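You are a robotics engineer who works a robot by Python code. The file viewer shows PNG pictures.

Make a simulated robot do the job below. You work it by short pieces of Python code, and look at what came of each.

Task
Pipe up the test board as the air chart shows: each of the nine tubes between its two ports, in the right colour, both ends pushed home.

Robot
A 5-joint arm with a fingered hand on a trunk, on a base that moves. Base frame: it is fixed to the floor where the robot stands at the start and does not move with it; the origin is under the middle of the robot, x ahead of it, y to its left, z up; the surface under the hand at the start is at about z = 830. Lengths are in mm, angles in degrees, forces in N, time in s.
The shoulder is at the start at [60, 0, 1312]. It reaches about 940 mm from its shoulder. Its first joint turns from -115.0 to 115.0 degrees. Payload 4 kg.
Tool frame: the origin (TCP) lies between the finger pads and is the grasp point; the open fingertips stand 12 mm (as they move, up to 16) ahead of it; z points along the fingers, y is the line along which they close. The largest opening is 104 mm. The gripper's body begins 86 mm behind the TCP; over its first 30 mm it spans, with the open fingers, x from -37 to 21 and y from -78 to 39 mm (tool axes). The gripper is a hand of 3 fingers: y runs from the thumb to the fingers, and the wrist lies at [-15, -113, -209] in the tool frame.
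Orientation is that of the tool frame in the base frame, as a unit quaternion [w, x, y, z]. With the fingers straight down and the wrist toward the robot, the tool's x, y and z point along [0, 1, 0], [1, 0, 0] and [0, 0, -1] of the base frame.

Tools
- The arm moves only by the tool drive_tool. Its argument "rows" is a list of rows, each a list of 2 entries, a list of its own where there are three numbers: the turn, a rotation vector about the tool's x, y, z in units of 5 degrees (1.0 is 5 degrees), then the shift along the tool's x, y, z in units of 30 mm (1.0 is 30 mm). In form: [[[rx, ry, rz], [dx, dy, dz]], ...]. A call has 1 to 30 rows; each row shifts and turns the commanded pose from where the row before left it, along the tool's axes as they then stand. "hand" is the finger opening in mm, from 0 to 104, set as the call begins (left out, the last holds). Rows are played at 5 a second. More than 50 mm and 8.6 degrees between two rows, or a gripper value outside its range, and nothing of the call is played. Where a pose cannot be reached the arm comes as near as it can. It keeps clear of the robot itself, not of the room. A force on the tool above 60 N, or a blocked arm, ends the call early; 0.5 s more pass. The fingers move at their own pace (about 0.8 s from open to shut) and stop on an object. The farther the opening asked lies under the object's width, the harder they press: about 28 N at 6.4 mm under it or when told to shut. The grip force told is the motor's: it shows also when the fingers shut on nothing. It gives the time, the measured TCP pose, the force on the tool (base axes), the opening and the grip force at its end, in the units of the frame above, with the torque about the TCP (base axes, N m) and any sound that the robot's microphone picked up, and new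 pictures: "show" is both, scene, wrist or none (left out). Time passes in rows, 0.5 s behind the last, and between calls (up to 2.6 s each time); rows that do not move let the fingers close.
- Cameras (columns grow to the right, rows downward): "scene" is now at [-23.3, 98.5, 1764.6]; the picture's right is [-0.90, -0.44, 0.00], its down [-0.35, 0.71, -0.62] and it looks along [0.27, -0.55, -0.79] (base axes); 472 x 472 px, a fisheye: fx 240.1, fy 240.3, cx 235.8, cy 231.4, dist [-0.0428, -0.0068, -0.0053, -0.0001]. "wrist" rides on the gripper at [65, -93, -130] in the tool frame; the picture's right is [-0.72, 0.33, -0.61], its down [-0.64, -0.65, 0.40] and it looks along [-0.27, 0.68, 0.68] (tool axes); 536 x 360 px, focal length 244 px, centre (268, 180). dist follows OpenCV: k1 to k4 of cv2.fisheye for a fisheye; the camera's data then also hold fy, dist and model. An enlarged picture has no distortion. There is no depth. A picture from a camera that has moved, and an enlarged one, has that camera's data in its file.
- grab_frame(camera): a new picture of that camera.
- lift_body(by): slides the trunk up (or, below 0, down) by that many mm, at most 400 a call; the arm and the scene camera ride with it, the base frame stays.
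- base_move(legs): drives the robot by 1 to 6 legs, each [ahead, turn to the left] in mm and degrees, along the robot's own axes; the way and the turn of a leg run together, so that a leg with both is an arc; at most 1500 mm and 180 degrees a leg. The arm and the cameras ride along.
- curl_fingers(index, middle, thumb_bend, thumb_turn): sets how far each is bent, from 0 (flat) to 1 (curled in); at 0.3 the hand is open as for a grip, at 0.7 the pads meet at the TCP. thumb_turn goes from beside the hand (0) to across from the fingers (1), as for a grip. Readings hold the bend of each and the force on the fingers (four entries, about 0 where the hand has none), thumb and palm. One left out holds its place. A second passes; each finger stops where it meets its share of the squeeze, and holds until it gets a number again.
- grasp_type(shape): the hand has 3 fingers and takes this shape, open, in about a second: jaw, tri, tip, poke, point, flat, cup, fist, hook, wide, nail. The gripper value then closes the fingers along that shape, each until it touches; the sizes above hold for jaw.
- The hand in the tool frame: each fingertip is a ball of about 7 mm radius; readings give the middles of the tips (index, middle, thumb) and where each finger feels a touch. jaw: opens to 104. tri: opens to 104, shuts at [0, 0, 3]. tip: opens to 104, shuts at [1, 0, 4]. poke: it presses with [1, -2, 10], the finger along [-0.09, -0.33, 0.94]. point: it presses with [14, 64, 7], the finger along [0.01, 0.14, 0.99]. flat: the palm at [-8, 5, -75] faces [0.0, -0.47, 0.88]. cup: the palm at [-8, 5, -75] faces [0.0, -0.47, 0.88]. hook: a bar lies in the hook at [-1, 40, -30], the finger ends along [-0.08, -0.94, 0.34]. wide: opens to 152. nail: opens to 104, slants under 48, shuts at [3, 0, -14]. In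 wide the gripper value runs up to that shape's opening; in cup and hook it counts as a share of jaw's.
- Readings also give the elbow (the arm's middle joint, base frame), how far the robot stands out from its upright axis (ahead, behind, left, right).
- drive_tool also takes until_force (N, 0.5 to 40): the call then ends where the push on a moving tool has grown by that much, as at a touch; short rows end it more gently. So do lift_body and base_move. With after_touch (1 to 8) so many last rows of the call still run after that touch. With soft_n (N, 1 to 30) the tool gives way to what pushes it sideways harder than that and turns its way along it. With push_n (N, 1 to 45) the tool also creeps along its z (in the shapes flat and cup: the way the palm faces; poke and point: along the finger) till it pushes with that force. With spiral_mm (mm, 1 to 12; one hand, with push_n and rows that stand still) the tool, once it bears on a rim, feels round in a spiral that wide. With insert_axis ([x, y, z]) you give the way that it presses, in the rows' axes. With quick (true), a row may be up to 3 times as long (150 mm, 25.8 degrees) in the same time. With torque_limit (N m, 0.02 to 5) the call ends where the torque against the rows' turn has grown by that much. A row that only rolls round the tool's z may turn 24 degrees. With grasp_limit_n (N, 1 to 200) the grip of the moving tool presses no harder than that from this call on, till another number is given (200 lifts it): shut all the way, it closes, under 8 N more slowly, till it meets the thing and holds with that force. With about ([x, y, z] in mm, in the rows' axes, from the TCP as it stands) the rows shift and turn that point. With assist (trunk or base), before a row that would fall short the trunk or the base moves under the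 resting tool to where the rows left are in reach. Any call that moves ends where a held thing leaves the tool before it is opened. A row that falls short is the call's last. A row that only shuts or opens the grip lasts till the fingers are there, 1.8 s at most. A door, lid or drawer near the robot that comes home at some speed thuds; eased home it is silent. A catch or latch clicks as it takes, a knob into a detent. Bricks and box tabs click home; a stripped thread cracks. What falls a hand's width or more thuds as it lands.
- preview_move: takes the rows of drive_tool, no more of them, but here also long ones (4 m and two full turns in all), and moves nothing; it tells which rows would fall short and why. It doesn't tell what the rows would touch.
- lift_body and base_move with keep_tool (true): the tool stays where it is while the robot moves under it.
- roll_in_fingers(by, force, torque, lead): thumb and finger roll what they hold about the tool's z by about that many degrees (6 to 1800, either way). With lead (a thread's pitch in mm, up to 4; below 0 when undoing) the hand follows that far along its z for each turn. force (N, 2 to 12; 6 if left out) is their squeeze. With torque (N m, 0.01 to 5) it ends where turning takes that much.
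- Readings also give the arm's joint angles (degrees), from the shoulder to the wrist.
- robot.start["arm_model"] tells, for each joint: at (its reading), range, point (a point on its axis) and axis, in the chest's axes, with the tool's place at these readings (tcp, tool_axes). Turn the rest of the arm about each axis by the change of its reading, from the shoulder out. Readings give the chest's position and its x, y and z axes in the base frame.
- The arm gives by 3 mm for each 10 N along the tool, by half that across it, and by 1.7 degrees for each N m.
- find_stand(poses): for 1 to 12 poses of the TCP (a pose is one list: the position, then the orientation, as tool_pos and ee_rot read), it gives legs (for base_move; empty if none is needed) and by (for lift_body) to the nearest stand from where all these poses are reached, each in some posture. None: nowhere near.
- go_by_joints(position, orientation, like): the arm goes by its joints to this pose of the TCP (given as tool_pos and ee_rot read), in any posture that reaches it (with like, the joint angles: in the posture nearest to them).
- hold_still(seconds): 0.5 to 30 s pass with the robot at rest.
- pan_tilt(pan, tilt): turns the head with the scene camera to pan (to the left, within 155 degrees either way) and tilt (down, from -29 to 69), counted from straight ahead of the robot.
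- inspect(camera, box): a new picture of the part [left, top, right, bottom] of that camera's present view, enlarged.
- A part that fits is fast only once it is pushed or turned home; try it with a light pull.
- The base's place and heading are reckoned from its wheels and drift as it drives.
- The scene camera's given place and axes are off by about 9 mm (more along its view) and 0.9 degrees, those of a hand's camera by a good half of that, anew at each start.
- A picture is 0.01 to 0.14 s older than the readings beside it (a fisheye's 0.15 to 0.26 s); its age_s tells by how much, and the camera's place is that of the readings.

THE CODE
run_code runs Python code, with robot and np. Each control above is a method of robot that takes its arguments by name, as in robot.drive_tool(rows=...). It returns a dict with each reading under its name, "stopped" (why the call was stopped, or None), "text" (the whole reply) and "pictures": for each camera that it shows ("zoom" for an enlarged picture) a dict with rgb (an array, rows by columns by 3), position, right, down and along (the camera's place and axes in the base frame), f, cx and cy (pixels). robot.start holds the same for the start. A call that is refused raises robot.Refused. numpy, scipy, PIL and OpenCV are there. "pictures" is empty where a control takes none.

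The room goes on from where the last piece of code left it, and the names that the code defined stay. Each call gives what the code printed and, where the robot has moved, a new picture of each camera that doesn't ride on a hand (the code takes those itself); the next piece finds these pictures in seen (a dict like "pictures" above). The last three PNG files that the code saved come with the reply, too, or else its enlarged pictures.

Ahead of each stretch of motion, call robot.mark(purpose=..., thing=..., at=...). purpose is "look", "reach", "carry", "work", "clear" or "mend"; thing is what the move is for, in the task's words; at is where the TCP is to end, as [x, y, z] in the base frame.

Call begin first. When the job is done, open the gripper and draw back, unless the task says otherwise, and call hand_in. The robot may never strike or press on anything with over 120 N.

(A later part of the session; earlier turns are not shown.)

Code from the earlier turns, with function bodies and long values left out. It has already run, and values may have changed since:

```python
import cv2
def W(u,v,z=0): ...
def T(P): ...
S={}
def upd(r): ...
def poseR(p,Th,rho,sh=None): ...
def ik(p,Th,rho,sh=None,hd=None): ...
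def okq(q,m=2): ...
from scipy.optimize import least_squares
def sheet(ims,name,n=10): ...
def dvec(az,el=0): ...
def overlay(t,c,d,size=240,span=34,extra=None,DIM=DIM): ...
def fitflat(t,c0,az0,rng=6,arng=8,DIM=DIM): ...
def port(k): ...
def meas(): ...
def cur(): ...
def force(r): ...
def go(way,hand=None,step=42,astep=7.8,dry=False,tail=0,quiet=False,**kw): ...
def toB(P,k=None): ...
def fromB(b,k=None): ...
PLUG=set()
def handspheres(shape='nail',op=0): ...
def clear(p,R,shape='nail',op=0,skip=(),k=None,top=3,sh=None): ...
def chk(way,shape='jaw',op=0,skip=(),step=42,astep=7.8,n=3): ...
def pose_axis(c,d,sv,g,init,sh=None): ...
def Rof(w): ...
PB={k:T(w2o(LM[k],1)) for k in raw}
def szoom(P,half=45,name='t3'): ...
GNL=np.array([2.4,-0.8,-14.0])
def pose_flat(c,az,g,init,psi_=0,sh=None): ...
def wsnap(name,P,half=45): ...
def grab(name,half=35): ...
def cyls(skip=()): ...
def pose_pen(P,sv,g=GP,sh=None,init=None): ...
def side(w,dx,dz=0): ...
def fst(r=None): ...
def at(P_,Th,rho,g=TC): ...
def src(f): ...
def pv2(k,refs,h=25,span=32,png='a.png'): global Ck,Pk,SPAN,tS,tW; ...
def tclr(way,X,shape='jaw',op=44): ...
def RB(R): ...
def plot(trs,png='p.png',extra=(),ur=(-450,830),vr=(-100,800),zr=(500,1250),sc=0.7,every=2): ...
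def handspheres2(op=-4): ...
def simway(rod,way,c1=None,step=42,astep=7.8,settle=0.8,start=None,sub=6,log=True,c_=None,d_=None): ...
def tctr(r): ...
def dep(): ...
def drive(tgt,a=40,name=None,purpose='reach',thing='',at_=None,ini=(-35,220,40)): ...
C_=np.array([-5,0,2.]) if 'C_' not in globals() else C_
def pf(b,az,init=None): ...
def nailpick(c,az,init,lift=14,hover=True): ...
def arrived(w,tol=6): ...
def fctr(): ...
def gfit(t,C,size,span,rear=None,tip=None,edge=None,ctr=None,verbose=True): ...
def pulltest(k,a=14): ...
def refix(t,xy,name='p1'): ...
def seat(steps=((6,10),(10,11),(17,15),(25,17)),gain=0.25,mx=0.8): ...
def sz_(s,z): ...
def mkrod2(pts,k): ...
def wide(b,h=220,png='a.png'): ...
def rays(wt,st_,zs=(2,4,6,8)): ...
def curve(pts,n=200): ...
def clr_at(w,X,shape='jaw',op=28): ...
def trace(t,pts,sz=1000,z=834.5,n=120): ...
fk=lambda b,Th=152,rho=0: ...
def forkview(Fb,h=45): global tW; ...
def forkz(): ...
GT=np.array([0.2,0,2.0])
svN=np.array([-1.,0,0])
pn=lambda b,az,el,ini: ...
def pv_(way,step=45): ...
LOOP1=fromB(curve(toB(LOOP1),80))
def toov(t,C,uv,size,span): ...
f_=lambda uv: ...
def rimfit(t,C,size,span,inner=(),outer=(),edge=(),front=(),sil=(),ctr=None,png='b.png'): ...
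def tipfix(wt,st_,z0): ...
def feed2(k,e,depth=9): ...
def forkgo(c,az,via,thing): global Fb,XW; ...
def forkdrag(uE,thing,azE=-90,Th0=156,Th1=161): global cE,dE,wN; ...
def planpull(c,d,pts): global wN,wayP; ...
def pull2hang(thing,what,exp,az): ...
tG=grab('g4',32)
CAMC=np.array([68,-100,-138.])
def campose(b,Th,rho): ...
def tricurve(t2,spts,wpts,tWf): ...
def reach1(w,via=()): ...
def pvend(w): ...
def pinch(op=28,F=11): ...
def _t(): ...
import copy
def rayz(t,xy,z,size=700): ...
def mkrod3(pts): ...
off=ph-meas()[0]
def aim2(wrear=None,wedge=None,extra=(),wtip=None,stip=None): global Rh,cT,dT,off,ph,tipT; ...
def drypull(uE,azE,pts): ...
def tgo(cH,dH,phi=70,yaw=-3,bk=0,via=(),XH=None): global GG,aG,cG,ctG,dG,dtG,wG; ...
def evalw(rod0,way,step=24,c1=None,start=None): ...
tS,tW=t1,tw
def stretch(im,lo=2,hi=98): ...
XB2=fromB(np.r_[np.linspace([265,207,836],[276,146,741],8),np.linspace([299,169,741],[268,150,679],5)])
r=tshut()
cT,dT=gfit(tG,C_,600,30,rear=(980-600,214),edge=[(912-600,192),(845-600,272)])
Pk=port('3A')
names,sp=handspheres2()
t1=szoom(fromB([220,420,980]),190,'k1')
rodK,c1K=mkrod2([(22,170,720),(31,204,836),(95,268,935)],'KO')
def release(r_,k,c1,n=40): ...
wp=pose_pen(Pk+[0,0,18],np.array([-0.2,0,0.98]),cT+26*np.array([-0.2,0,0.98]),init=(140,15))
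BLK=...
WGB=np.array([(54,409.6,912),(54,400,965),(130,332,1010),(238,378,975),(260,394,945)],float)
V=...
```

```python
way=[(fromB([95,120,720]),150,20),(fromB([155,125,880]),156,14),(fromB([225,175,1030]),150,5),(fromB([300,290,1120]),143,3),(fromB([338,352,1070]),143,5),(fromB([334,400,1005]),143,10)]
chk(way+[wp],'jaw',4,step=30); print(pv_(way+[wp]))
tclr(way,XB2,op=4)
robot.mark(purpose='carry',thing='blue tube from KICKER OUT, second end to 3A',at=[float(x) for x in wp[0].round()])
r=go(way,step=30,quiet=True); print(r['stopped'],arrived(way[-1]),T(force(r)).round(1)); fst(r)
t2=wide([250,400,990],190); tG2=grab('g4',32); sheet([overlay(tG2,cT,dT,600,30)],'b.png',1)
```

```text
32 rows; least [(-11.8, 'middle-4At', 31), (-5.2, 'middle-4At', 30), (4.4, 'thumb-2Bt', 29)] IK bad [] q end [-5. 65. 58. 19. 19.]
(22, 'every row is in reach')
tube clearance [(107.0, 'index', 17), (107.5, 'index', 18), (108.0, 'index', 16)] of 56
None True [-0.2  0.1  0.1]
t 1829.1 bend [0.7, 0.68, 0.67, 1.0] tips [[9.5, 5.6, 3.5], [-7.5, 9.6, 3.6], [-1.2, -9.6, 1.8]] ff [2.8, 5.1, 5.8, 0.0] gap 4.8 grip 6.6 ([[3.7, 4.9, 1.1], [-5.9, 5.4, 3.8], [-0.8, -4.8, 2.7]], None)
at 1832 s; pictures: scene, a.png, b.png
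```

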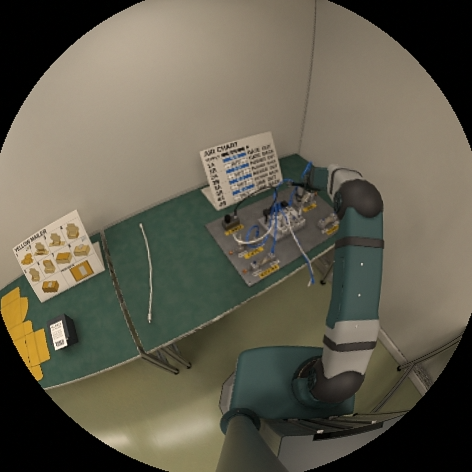

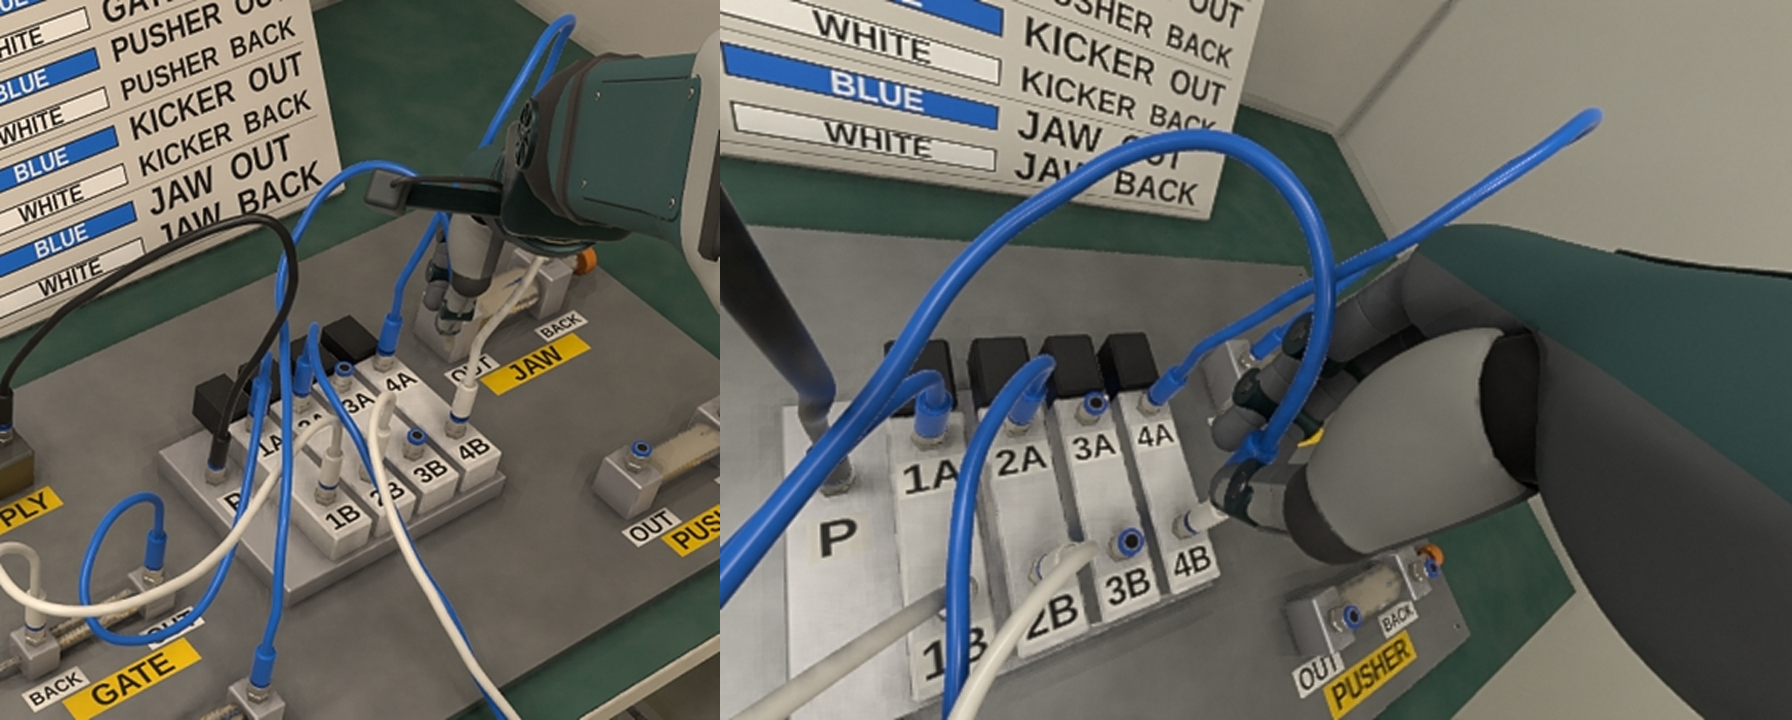

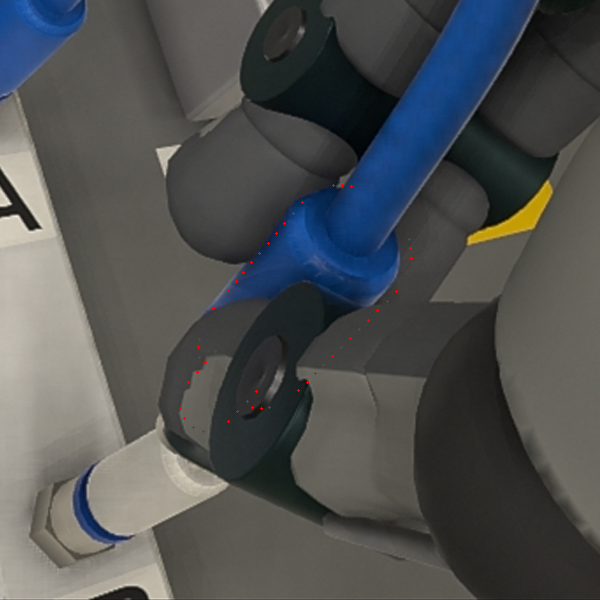

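```python
CTR=(fctr()+tctr(r))/2
cT,dT=gfit(tG2,cT,600,30,rear=(355,226),edge=[(290,222),(213,305)]); tipT=cT+26*dT
wv=pose_pen(Pk+[0,0,16],dT,tipT,init=(140,15)); print(wv[1:])
wp=at(Pk+[0,0,16],wv[1]+1,18,tipT); print(clear(wp[0],Rof(wp),'jaw',4,top=4),toB(wp[0]+Rof(wp)@CAMC).round())
way=[(wp[0]+W(-3,-22,26),wp[1]+1,14),wp]
r=go(way,step=14,astep=4,quiet=True,tail=1); print(r['stopped'],arrived(wp),T(force(r)).round(1)); fst(r)
pv2('3A',['3A','3B'],h=22,span=36)
```

```text
c [-1.4  1.1  3.4] d [-0.22 -0.16  0.96] tip [-7.2 -3.  28.4] cost 2.1
(np.float64(132.24048443820607), np.float64(17.410445726562095))
[('middle-4At', -7.9), ('thumb-2Bt', 11.8), ('thumb-2At', 12.7), ('middle-4A', 13.2)] [ 216.  416. 1080.]
None True [-0.2  0.   0.1]
t 1837.1 bend [0.7, 0.68, 0.67, 1.0] tips [[9.2, 6.5, 4.1], [-7.5, 9.6, 3.6], [-1.2, -9.6, 1.8]] ff [2.3, 4.9, 5.5, 0.0] gap 4.8 grip 6.8 ([[3.7, 4.7, 1.0], [-5.1, 6.1, 4.2], [-1.8, -3.9, 2.6]], None)
p1 [[-3.0, 1.7]]
p2 [[-1.7, 1.1], [-1.7, 1.0]]
at 1837 s; pictures: scene, a.png
```

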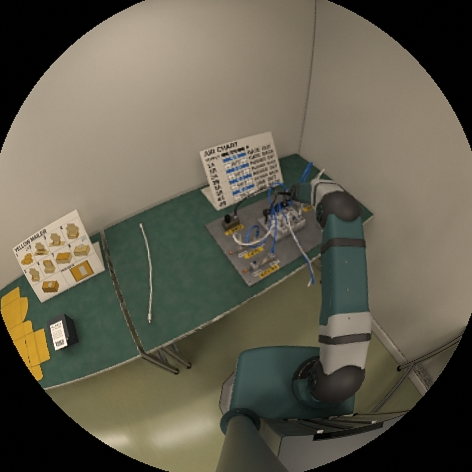

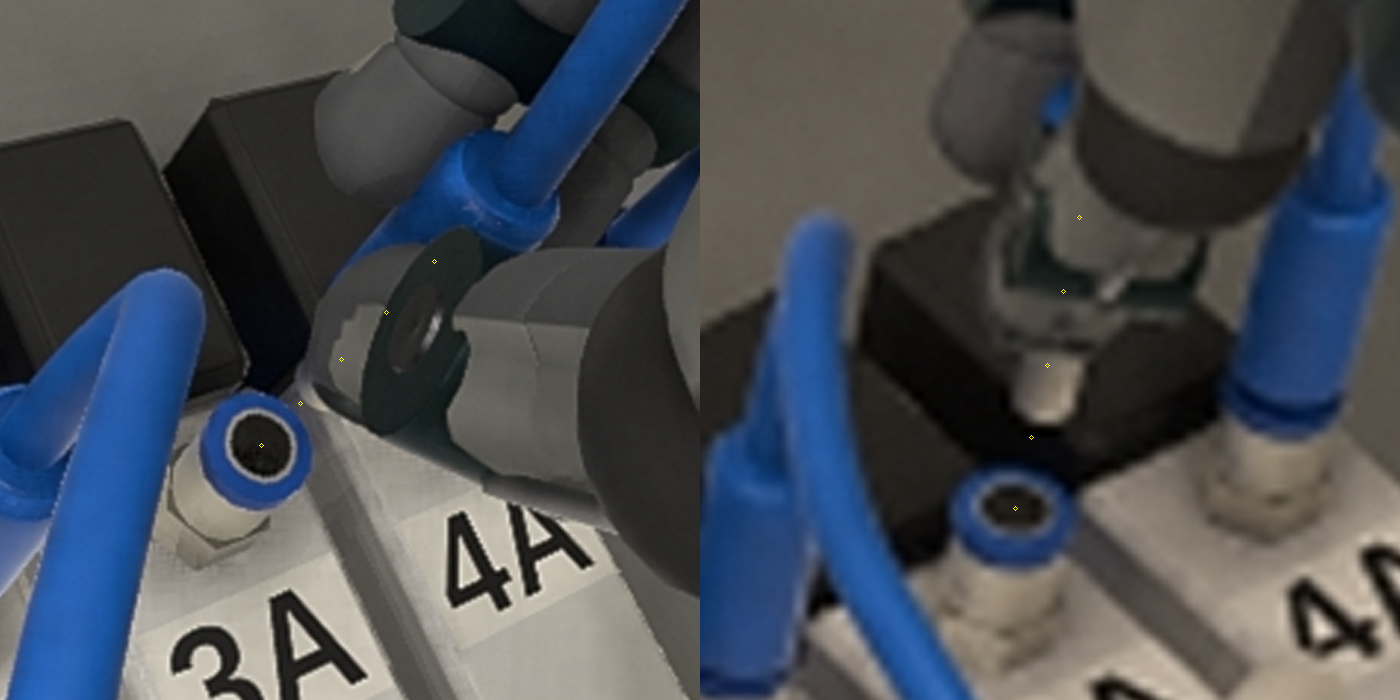

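```python
CTR=(fctr()+tctr(r))/2
cT,dT=aim2((517,178),[(450,155),(345,265)],wtip=(322,383),stip=(1044,404)); tipT=cT+26*dT
wv=pose_pen(Pk-off+[0,0,3.5],dT,tipT,init=cur()[1:]); print(wv[1:],T(off).round(1))
wp=at(Pk-off+[0,0,3.5],cur()[1],cur()[2],tipT); print(clear(wp[0],Rof(wp),'jaw',4,top=4))
r=go([wp],step=5,astep=3,quiet=True,tail=2); fst(r); print(T(force(r)).round(1),dep())
pv2('3A',['3A','3B'],h=8,span=22)
```

```text
cT [-1.6  1.2  4.7] dT [-0.21 -0.18  0.96] tip-port [ 0.6 -0.  14.4] lean [-0.04 -0.01 -1.  ] cost 1.0
(np.float64(131.24384796498015), np.float64(16.084768844153096)) [ 1.9 -0.1 -0.8]
[('middle-4At', -6.6), ('palm-2Bt', 2.6), ('middle-4A', 7.4), ('thumb-2A', 9.3)]
t 1838.5 bend [0.7, 0.68, 0.67, 1.0] tips [[9.2, 6.5, 4.1], [-7.5, 9.6, 3.6], [-1.2, -9.6, 1.8]] ff [2.4, 4.9, 5.7, 0.0] gap 4.8 grip 6.9 ([[4.1, 5.1, 1.3], [-6.2, 6.2, 4.2], [-1.2, -3.8, 4.0]], None)
[ 0.2  0.1 -0.1] [-1.   0.1  3.4]
p1 []
p2 [[-1.7, 1.0], [-1.8, 1.0]]
at 1839 s; pictures: scene, b.png, a.png
```

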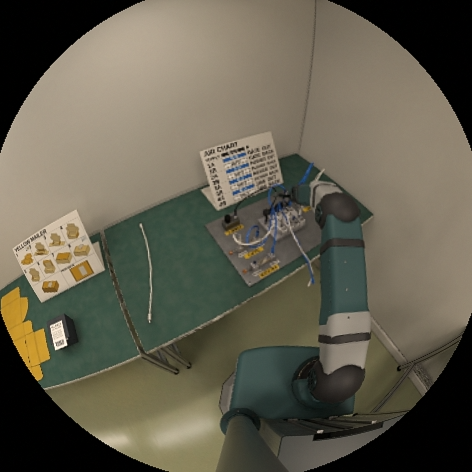

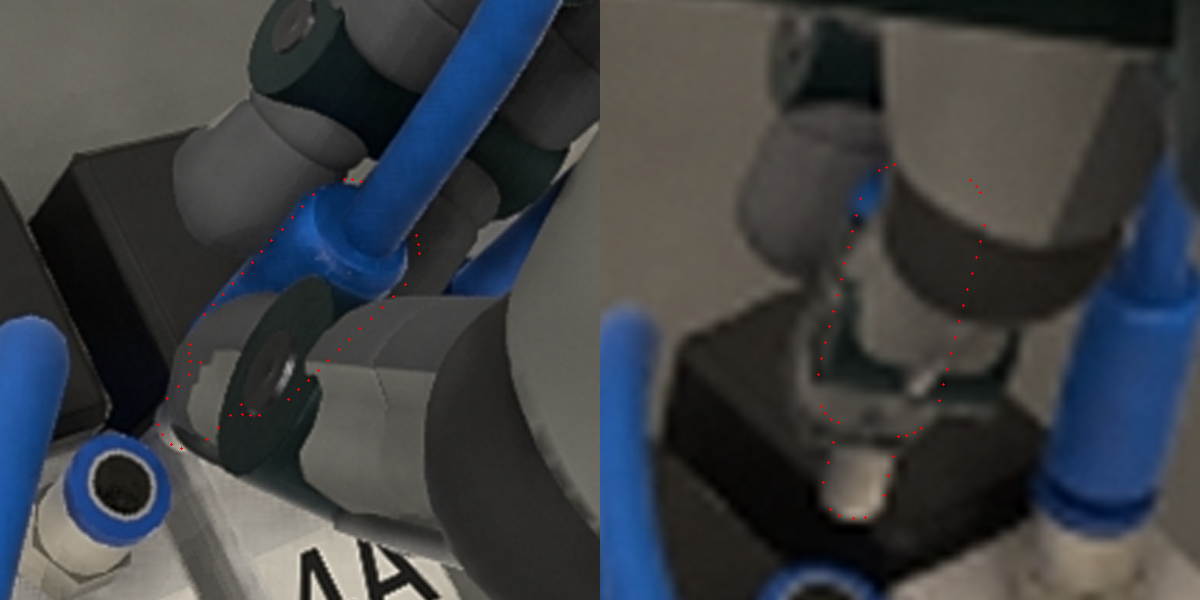

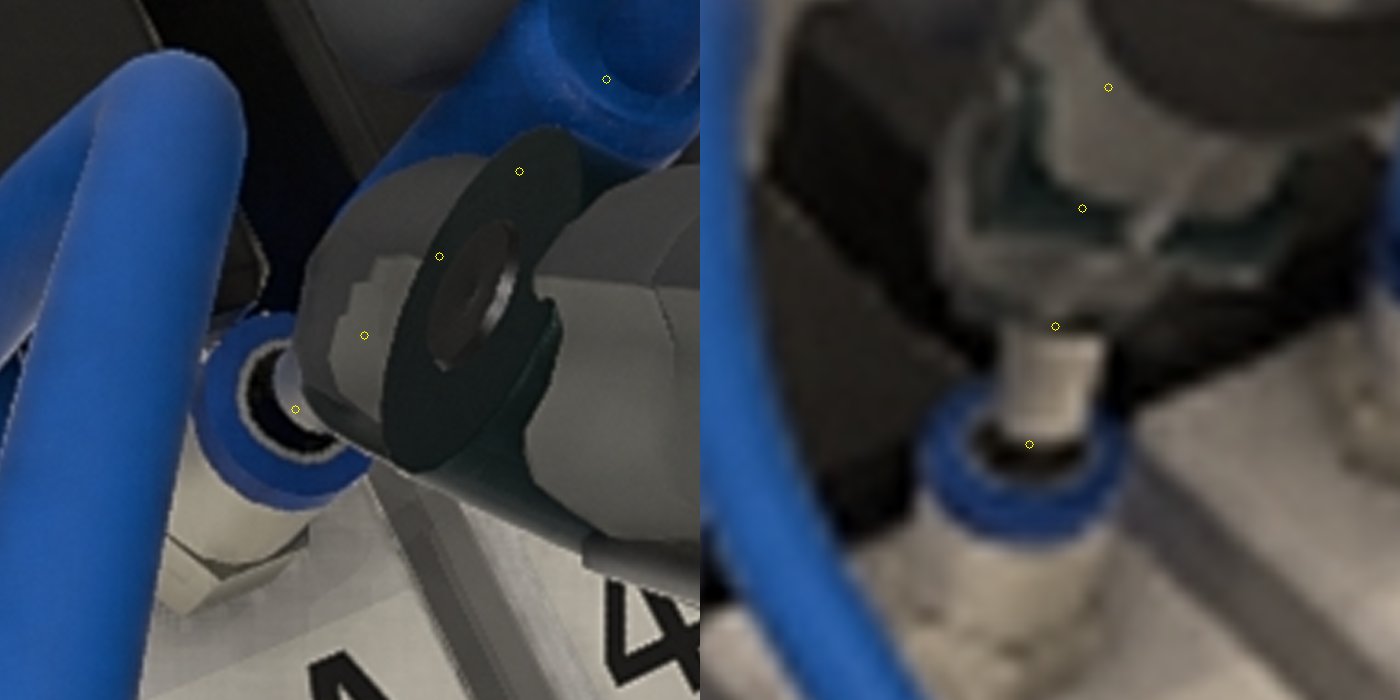

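```python
refix(tW,(298,398))
e=tipfix((319,383),(1046,412),dep()[2])
r=feed2('3A',e)
pv2('3A',['3B'],h=8,span=22)
```

```text
refix [0.6 0.5 0. ]
tip [0.7 0.  2.5] cost 0.6
[-1.4  0.8 -3.3] [0.4 0.5 2.9] None
t 1840.4 bend [0.7, 0.68, 0.67, 1.0] tips [[9.7, 6.6, 3.4], [-7.5, 9.6, 3.6], [-1.2, -9.6, 1.8]] ff [2.2, 5.6, 5.3, 0.0] gap 4.9 grip 6.7 ([[4.2, 3.3, 2.2], [-6.2, 5.9, 3.5], [-1.0, -4.1, 2.6]], None)
p1 []
p2 [[-1.8, 0.9]]
at 1841 s; pictures: scene, a.png
```

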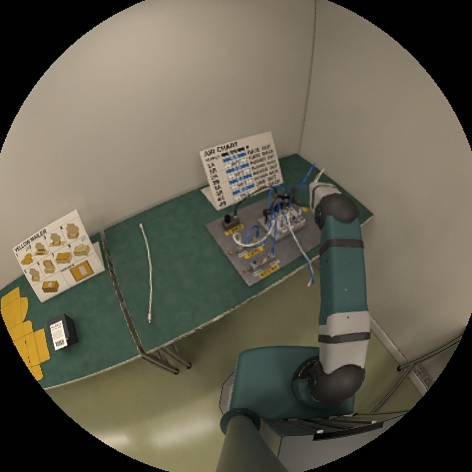

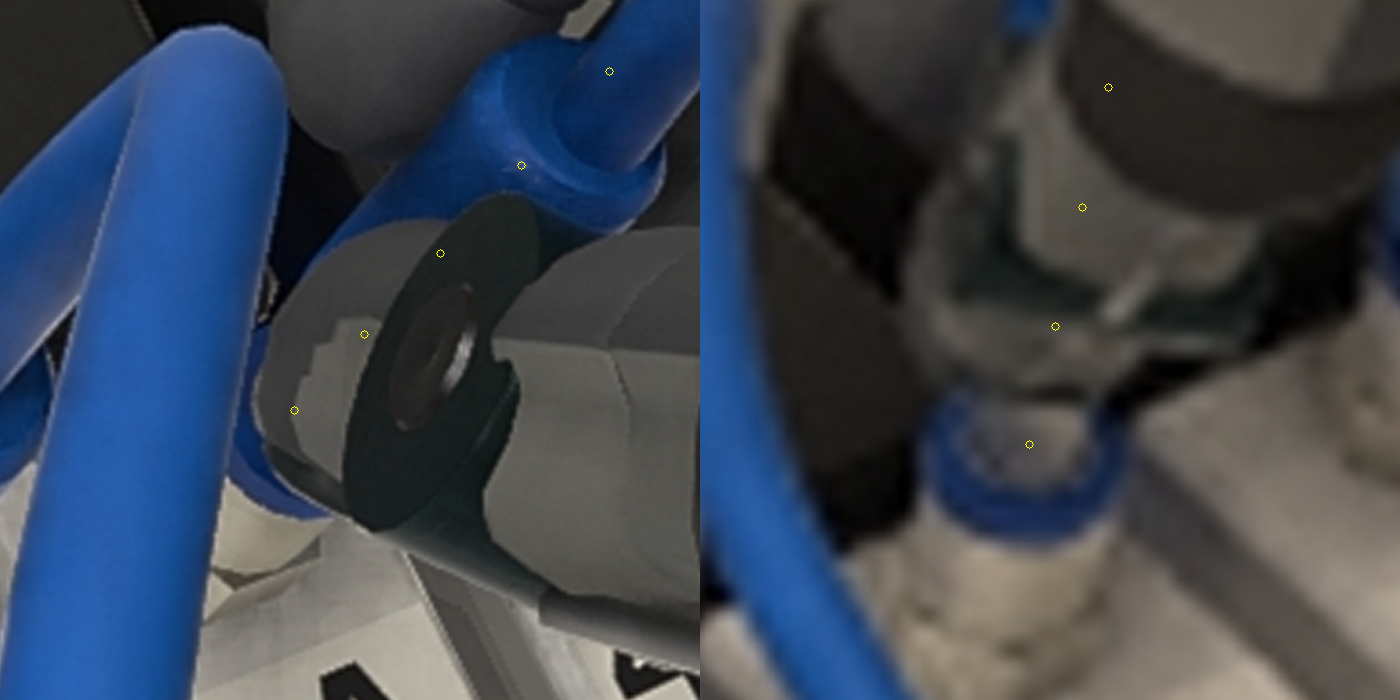

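```python
r=seat(steps=((7,11),(12,13),(18,14.5)))
print(clear(*meas(),'jaw',4,top=4))
pv2('3A',['3B'],h=12,span=30)
```

```text
[-1.4  0.7 -8.3] [0.2 0.3 4.1] None []
t 1841.8 bend [0.7, 0.68, 0.68, 1.0] tips [[8.1, 5.2, 3.8], [-9.0, 10.4, 3.9], [-1.2, -9.1, 2.4]] ff [4.9, 6.9, 9.3, 0.1] gap 4.1 grip 10.7 ([[3.8, 4.1, 2.2], [-6.0, 6.2, 4.5], [-0.9, -3.9, 2.7]], None)
[ -1.    0.7 -12.8] [ 0.1 -1.2 10.3] None []
t 1843.1 bend [0.72, 0.68, 0.69, 1.0] tips [[8.3, 2.6, 1.6], [-9.0, 10.4, 3.9], [1.3, -7.3, 1.8]] ff [3.8, 10.3, 11.6, 0.0] gap 3.9 grip 12.9 ([[6.2, 5.1, -3.8], [-6.2, 7.5, 5.5], [-0.2, -2.0, 2.9]], None)
[ -0.3  -0.2 -18.4] [-0.5 -3.1 13.8] None ['heard: snap']
t 1844.5 bend [0.72, 0.67, 0.69, 1.0] tips [[7.3, 2.2, 2.0], [-7.3, 10.9, 3.6], [1.3, -7.3, 1.8]] ff [4.8, 14.6, 15.5, 0.0] gap 3.0 grip 14.7 ([[6.3, 2.9, -1.0], [-4.6, 7.1, 4.5], [0.0, -2.9, 3.1]], None)
SNAP
[('palm-2Bt', -17.1), ('middle-4At', -5.8), ('middle-4A', 1.8), ('middle-3A', 6.3)]
p1 []
p2 [[-1.8, 1.0]]
at 1845 s; pictures: scene, a.png
```

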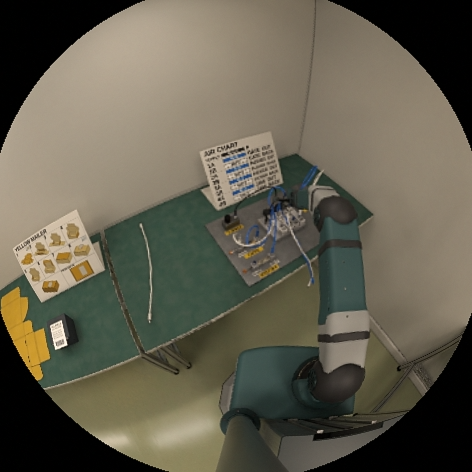

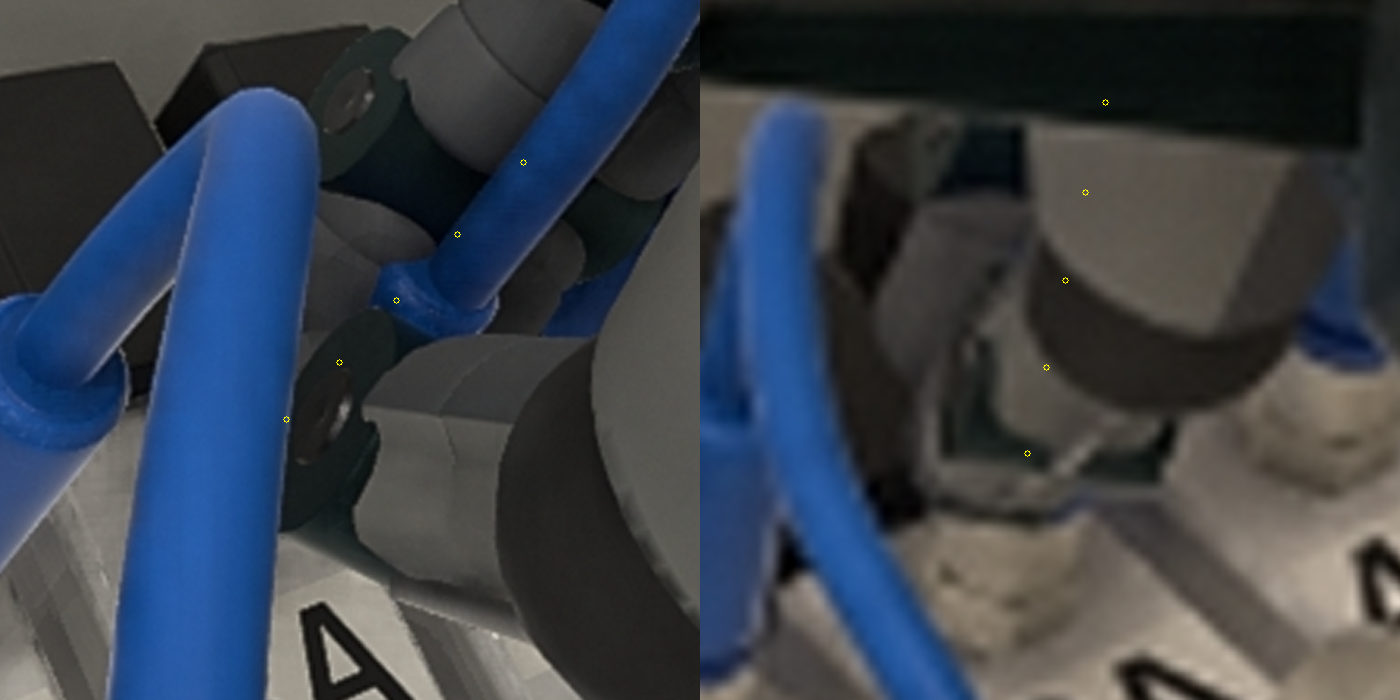

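```python
im=pulltest('3A',11); print(toB(S['p']).round(1),toB(S['p']+S['R']@CAMC).round())
t2=wide([250,420,1010],140)
```

```text
pull dz 0.8 [ 0.8 -2.2 -2.1] None
pull dz 1.0 [-0.8 -1.2 -1.1] stopped in row 2: the force on the tool changed by as much as was asked; the commanded pose now lies on the row's line, as far along as the tool got
t 1846.6 bend [0.71, 0.67, 0.69, 1.0] tips [[7.2, 2.4, 2.8], [-7.3, 10.9, 3.6], [0.6, -8.1, 1.8]] ff [4.5, 11.7, 11.2, 0.1] gap 2.2 grip 12.1 ([[6.3, 5.7, -5.3], [-6.0, 6.9, 4.1], [0.0, -3.0, 2.6]], "stopped in row 2: the force on the tool changed by as much as was asked; the commanded pose now lies on the row's line, as far along as the tool got")
[327.3 466.3 915.7] [ 213.  417. 1050.]
at 1847 s; pictures: scene, a.png
```

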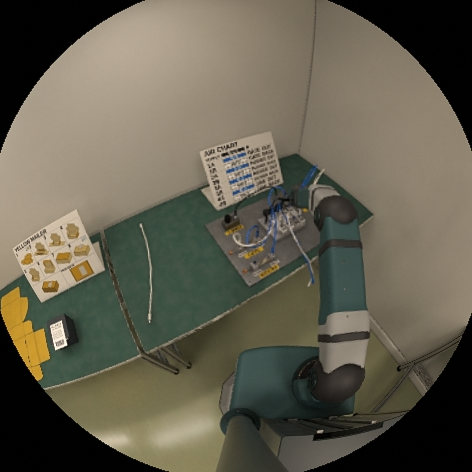

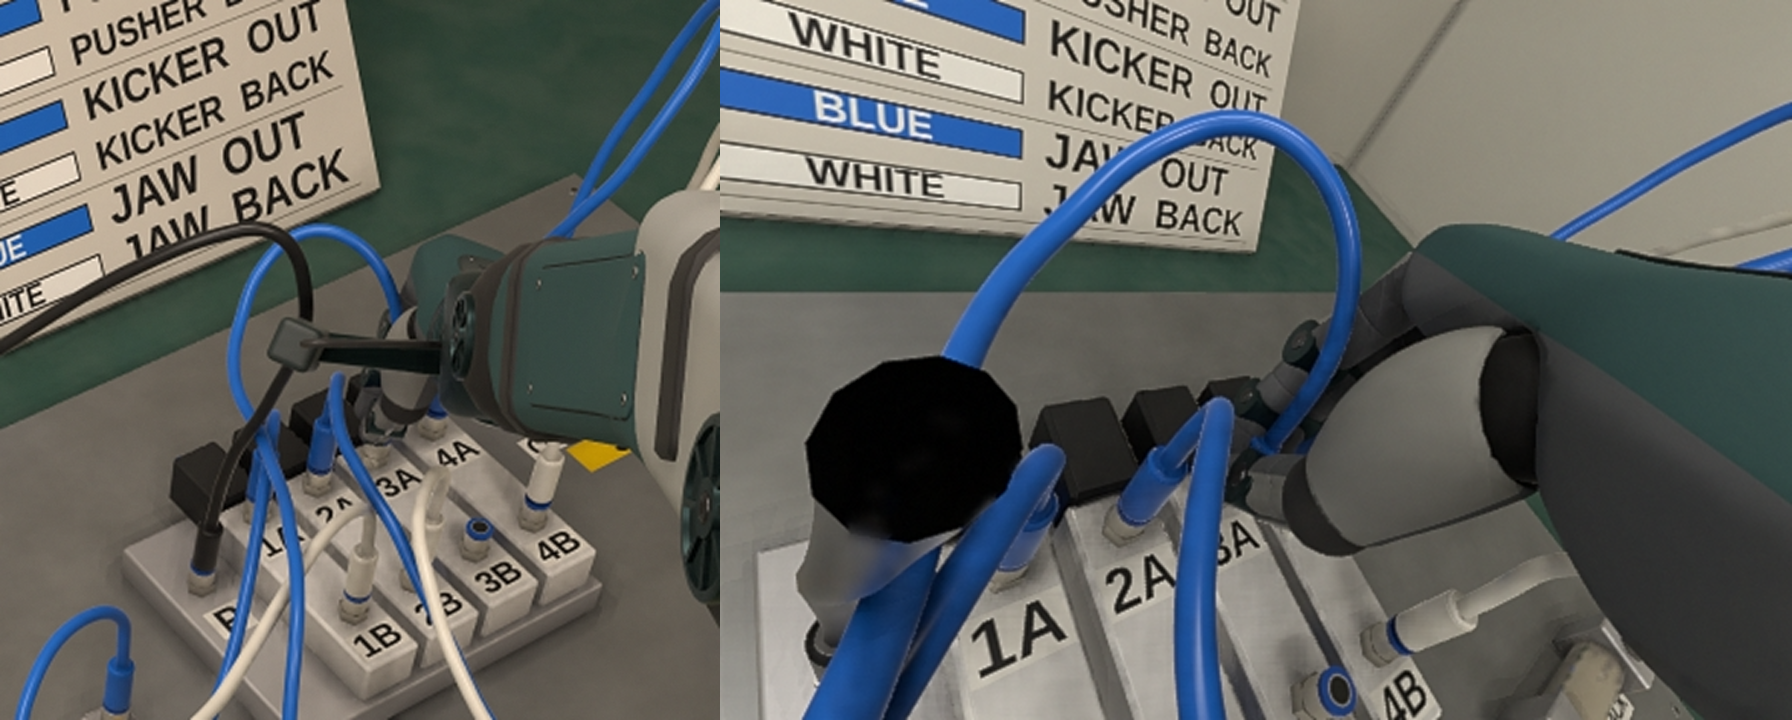

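```python
PLUG.add('3A')
w0=cur(); w0=(meas()[0],w0[1],w0[2]); w1=(w0[0]+[0,0,22],w0[1],w0[2]-2); w2=(side(w0,10)[0]+W(-2,-6,62),w0[1]+3,w0[2]-6); w3=(fromB([345,400,1020]),140,8); w4=(fromB([345,300,1040]),144,6)
robot.mark(purpose='clear',thing='blue tube at 3A',at=[float(x) for x in w4[0].round()])
r=go([w0],step=3,hand=22,tail=2,quiet=True,grasp_limit_n=200); fst(r)
r=go([w1,w2,w3],step=16,quiet=True,hand=22); print(r['stopped'],arrived(w3),T(force(r)).round(1)); fst(r)
t2=wide([250,400,980],200)
```

```text
t 1847.7 bend [0.62, 0.6, 0.61, 1.0] tips [[7.8, 18.1, 4.4], [-8.8, 20.0, 3.8], [-0.5, -20.1, 2.3]] ff [0.1, 0.0, 0.0, 0.0] gap 22.8 grip 0.2 ('', None)
None True [ 0.5 -0.3 -0.1]
t 1850.3 bend [0.61, 0.62, 0.61, 1.0] tips [[7.8, 18.1, 4.4], [-9.3, 18.3, 4.1], [-0.5, -20.1, 2.3]] ff [0.0, 0.0, 0.1, 0.0] gap 22.7 grip 0.1 ('', None)
at 1850 s; pictures: scene, a.png
```

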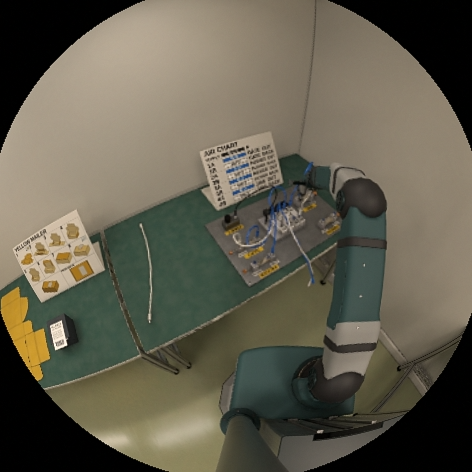

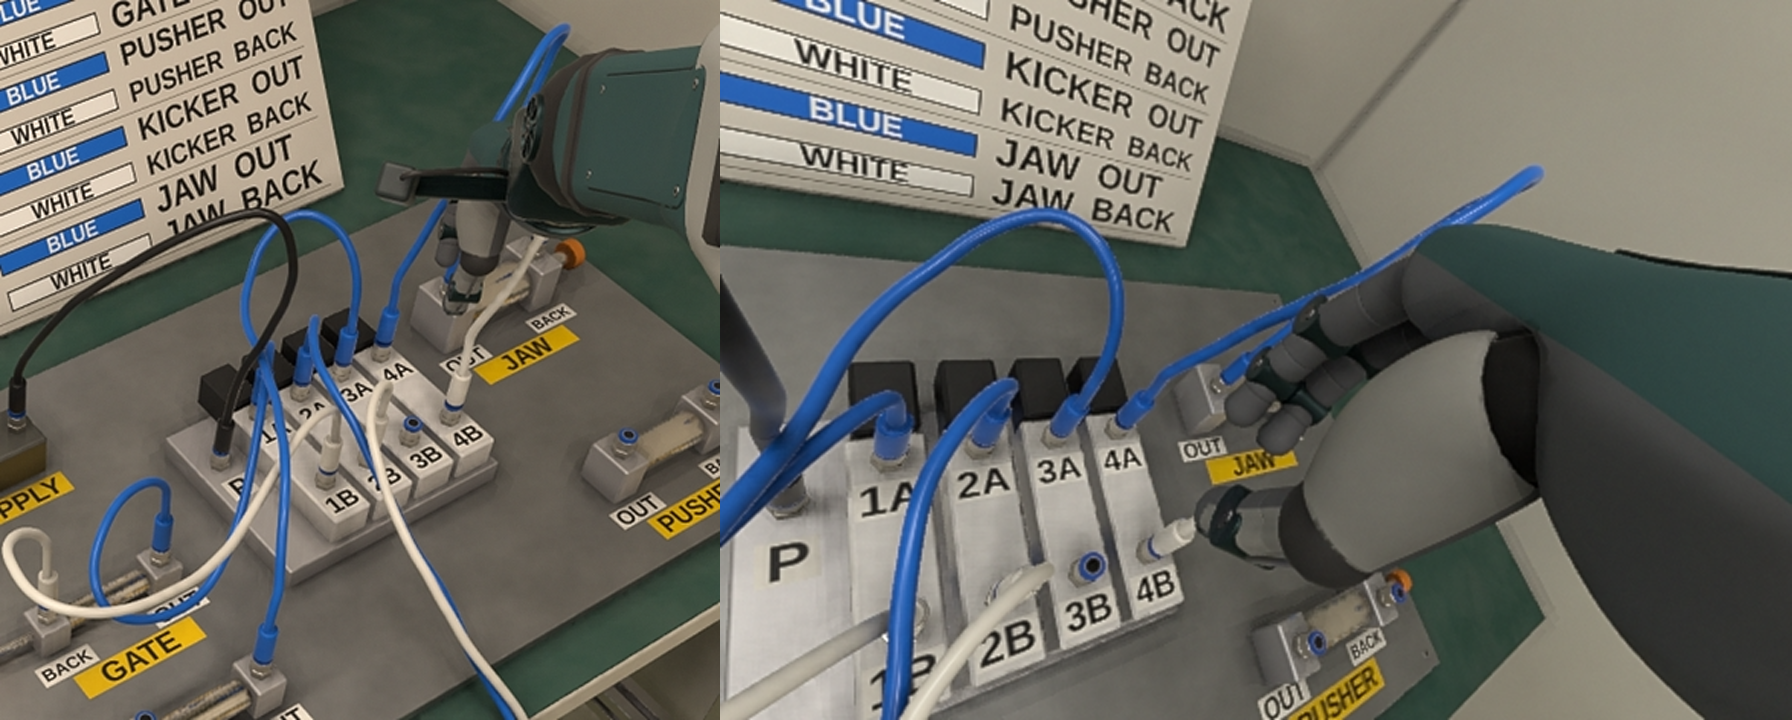

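```python
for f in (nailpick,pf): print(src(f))
print(GNL,GT,svN)
t2=szoom(fromB([-390,520,840]),300,'k2'); t=szoom(fromB([-400,330,837.5]),50,'k1')
sheet([cv2.resize(np.asarray(x['rgb']),(700,700),interpolation=cv2.INTER_CUBIC) for x in (t2,t)],'a.png',2)
```

```text
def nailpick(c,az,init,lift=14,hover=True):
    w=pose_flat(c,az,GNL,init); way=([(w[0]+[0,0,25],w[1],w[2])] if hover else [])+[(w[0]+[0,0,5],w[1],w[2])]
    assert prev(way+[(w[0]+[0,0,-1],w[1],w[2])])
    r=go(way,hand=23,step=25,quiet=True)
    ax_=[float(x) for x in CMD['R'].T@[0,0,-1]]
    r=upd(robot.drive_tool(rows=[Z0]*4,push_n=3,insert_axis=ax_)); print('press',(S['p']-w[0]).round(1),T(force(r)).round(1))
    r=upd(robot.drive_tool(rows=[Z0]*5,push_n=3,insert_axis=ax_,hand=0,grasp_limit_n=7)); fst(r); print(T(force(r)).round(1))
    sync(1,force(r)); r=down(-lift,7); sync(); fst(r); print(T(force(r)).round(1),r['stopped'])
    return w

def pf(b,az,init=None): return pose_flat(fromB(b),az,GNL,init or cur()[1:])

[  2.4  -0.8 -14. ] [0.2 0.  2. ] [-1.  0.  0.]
at 1850 s; pictures: a.png
```

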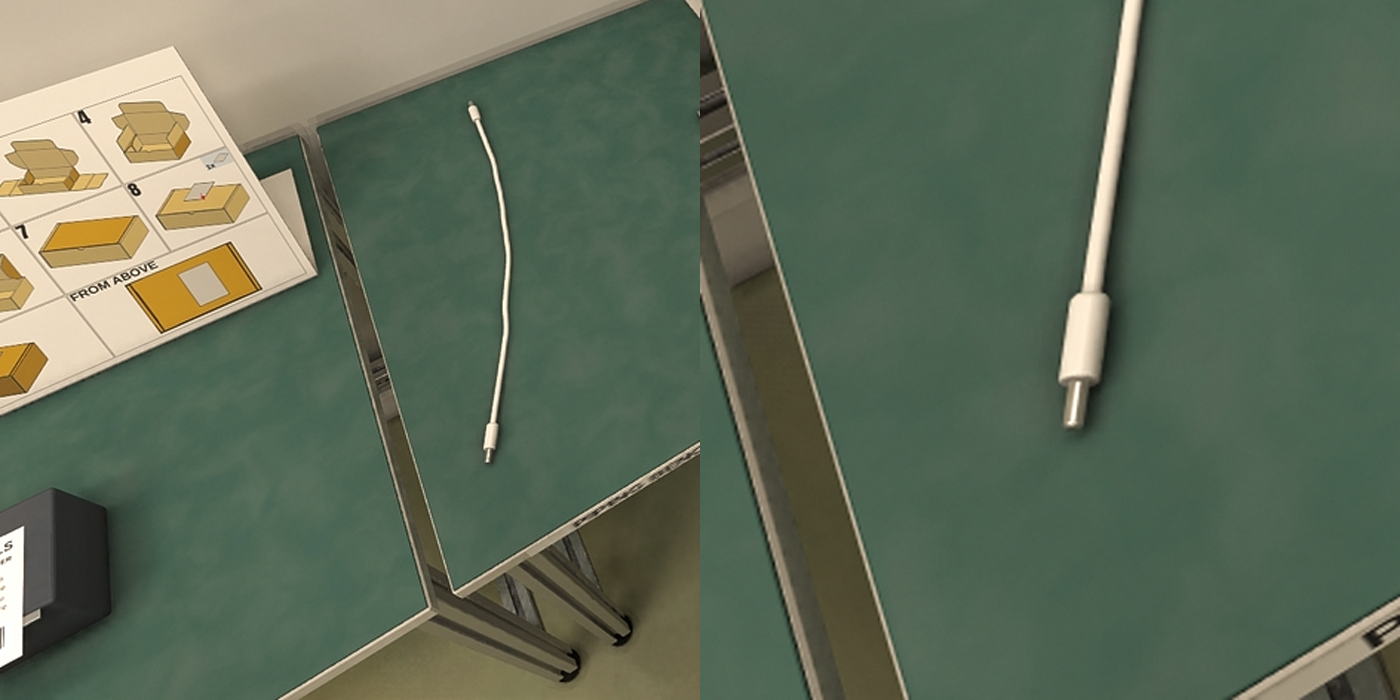

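```python
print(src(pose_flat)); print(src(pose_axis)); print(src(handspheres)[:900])
c0=fromB(rayz(t,(385,338),837.5)); cB,azB,sc=fitflat(t,c0,-116); print(toB(cB).round(1),round(azB,1),sc)
for p_ in ((503,340),(507,250),(490,150),(475,113)): print(rayz(t2,p_,835).round())
for ini in ((150,-35),(150,35),(170,140),(170,-140)):
    w=pose_flat(cB,azB,GNL,ini); R=Rof(w); print(np.round(w[1:]),ik(*w).round() if ik(*w) is not None else None,RB(R).round(2).T.tolist(),clear(w[0],R,'nail',23,top=3))
```

```text
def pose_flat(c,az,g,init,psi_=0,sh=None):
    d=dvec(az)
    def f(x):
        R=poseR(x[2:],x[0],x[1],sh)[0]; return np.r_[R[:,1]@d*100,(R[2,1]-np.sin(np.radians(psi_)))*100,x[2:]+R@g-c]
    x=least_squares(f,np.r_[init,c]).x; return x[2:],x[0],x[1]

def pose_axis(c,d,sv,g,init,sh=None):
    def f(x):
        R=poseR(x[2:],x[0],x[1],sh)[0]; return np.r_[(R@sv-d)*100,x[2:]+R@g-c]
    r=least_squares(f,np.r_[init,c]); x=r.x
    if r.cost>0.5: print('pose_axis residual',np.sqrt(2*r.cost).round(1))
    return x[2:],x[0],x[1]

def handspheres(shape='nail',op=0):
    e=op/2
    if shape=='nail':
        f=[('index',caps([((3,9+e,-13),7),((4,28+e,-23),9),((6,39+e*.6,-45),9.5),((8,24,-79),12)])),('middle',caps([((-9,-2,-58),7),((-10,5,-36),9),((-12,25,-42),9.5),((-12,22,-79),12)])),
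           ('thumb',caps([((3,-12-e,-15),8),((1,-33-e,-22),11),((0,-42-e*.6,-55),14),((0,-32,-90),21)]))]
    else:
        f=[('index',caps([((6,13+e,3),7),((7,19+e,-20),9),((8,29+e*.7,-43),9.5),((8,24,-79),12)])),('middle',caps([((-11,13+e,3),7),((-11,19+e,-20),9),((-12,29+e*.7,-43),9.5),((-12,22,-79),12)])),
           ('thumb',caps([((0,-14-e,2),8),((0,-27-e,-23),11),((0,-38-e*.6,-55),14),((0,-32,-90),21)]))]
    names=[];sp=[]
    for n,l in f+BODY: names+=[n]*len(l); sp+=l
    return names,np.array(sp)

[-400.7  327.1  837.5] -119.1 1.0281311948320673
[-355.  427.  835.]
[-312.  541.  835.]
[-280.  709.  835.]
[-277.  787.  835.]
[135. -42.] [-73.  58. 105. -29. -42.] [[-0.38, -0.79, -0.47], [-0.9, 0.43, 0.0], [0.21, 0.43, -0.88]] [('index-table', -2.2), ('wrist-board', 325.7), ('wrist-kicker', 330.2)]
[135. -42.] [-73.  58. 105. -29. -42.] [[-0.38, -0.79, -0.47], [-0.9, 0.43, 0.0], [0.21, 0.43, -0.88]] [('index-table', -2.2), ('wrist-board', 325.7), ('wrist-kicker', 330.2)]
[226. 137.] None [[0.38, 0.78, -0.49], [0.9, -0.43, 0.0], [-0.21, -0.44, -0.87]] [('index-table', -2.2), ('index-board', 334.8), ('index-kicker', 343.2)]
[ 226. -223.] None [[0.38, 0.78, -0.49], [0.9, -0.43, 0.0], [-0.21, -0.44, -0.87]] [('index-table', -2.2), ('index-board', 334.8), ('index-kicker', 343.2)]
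at 1850 s; pictures: none, as the robot has not moved
```

```python
wA=pose_flat(cB,azB,GNL,(150,-35)); svA=Rof(wA).T@dvec(azB); print(svA.round(2))
def pose_perp(b,az,el,Th,rho0):
    d=dvec(az,el); c=fromB(b)
    def f(x):
        R=poseR(x[1:],Th,x[0])[0]; return np.r_[R[:,1]@d*100,x[1:]+R@GNL-c]
    x=least_squares(f,np.r_[rho0,c]).x; w=(x[1:],Th,x[0]); return w
pts=[([-401,327,852],-119,0),([-345,265,857],-98,0),([-275,197,852],-74,-3),([-228,140,812],-66,-22),([-196,118,738],-62,-48)]
for Ths in ((135,145,158,160,155),(135,150,165,170,170),(135,140,150,145,135)):
    out=[]; r0=-42
    for (b,az,el),Th in zip(pts,Ths):
        w=pose_perp(b,az,el,Th,r0); r0=w[2]; out.append(w); sv=Rof(w).T@dvec(az,el); q=ik(*w)
        print(np.round(w[1:]),'pivot',np.degrees(np.arctan2(sv[2],sv[0])).round(),None if q is None else q.round(),bool(okq(q,1)),clear(w[0],Rof(w),'nail',12,top=2))
    print()
```

```text
[ 0.88 -0.   -0.47]
[135. -42.] pivot -28.0 [-73.  56. 106. -27. -42.] True [('index-table', 12.3), ('wrist-board', 333.7)]
[145. -70.] pivot -35.0 [-73.  49. 119. -23. -70.] True [('index-table', 10.7), ('thumb-board', 296.1)]
[158. -93.] pivot -24.0 [-71.  44. 130. -16. -93.] True [('index-table', 10.2), ('thumb-board', 237.9)]
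[160. -88.] pivot 3.0 [-68.  51. 137. -28. -88.] True [('thumb-table', 53.0), ('thumb-board', 208.7)]
[155. -77.] pivot 30.0 [-64.  68. 135. -47. -77.] True [('middle-table', 78.2), ('thumb-board', 208.0)]

[135. -42.] pivot -28.0 [-73.  56. 106. -27. -42.] True [('index-table', 12.3), ('wrist-board', 333.7)]
[150. -68.] pivot -30.0 [-73.  48. 116. -14. -68.] True [('index-table', 9.9), ('thumb-board', 297.0)]
[165. -88.] pivot -15.0 [-70.  44. 125.  -4. -88.] True [('index-table', 10.4), ('thumb-board', 238.2)]
[170. -81.] pivot 15.0 [-68.  49. 131. -10. -81.] True [('thumb-table', 51.8), ('thumb-board', 208.9)]
[170. -61.] pivot 51.0 [-63.  63. 127. -20. -61.] True [('palm-table', 55.1), ('thumb-board', 209.2)]

[135. -42.] pivot -28.0 [-73.  56. 106. -27. -42.] True [('index-table', 12.3), ('wrist-board', 333.7)]
[140. -72.] pivot -40.0 [-73.  50. 121. -31. -72.] True [('index-table', 11.5), ('cam-board', 292.2)]
[ 150. -100.] pivot -34.0 [ -71.   46.  134.  -30. -100.] True [('index-table', 9.9), ('thumb-board', 237.8)]
[145. -99.] pivot -16.0 [-69.  58. 143. -56. -99.] True [('thumb-table', 55.4), ('thumb-board', 209.2)]
[135. -92.] pivot 4.0 [-65.  81. 136. -82. -92.] True [('thumb-table', 85.2), ('thumb-board', 208.7)]
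at 1850 s; pictures: none, as the robot has not moved
```

```python
hov=(wA[0]+[0,0,32],wA[1],wA[2])
way=[(fromB([340,290,1040]),144,6),(fromB([170,185,1030]),148,0),(fromB([-30,240,1000]),148,-12),(fromB([-260,285,940]),140,-32),hov]
chk(way,'nail',23); print(pv_(way))
robot.mark(purpose='reach',thing='white tube for KICKER BACK - 3B, near end',at=[float(x) for x in wA[0].round()])
r=go(way,step=42,quiet=True); print(r['stopped'],arrived(hov))
r=upd(robot.grasp_type(shape='nail')); fst(r)
tW=wsnap('k10',cB,50); c1,az1,sc=fitflat(tW,cB,azB,rng=4.5,arng=4); print(T(c1-cB).round(1),round(az1,1),sc)
sheet([overlay(tW,c1,dvec(az1),700,45)],'a.png',1)
```

```text
25 rows; least [(25.6, 'index-4Bt', 0), (29.8, 'index-table', 24), (41.4, 'index-table', 23)] IK bad [] q end [-73.  53. 108. -26. -42.]
(24, 'every row is in reach')
None True
t 1856.7 bend [0.3, 0.91, 0.31, 0.97] tips [[0.7, 57.4, 3.2], [-9.3, -5.0, -44.0], [-0.2, -59.6, 2.4]] ff [0.0, 0.0, 0.1, 0.0] gap 102.0 grip 0.1 ('', None)
[-0.3 -2.   0. ] -119.1 1.1029448285610988
at 1857 s; pictures: scene, a.png
```

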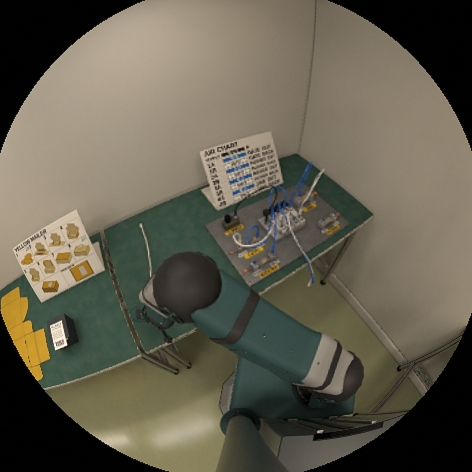

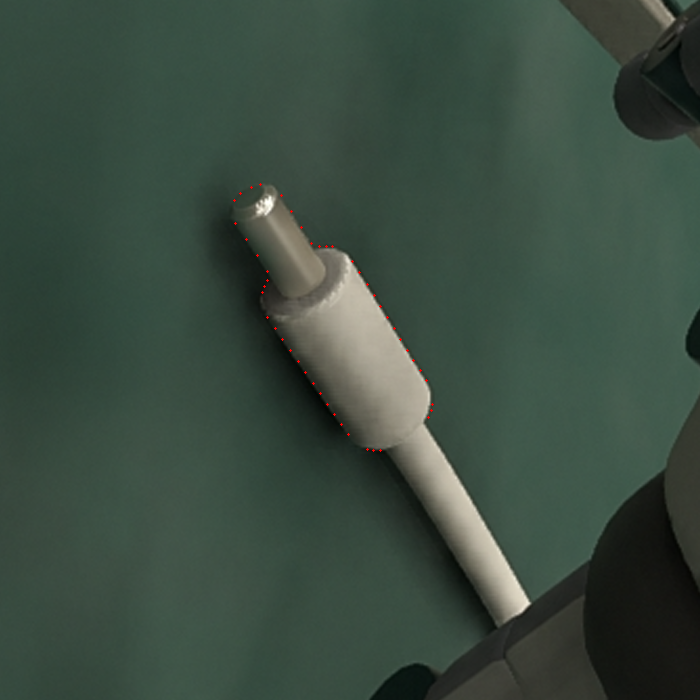

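```python
w=pose_flat(c1,az1,GNL,wA[1:])
r=go([(w[0]+[0,0,24],w[1],w[2])],hand=23,step=3,quiet=True)
wA=nailpick(c1,az1,wA[1:],lift=13,hover=False)
tG=grab('g4',40); sheet([overlay(tG,GNL,None,700,38)],'a.png',1)
```

```text
1 every row is in reach
press [ 1.4 -0.6  1.1] [-0.1  0.3 -0.1]
t 1862.6 bend [0.75, 1.0, 0.5, 1.0] tips [[3.7, 9.4, -12.8], [-9.4, -3.8, -57.7], [1.7, -13.1, -14.4]] ff [9.5, 0.0, 7.7, 0.1] gap 6.5 grip 7.2 ([[3.0, 3.3, -9.2], None, [1.5, -8.1, -10.5]], None)
[1.6 0.7 3.8]
t 1863.6 bend [0.75, 0.98, 0.5, 1.0] tips [[2.9, 9.5, -12.8], [-8.5, -2.9, -54.7], [2.6, -12.9, -15.0]] ff [4.1, 0.0, 4.2, 0.1] gap 6.6 grip 3.3 ([[2.6, 4.4, -11.0], None, [1.6, -7.3, -11.9]], None)
[ 0.3 -0.2 -0.2] None
at 1864 s; pictures: scene, a.png
```

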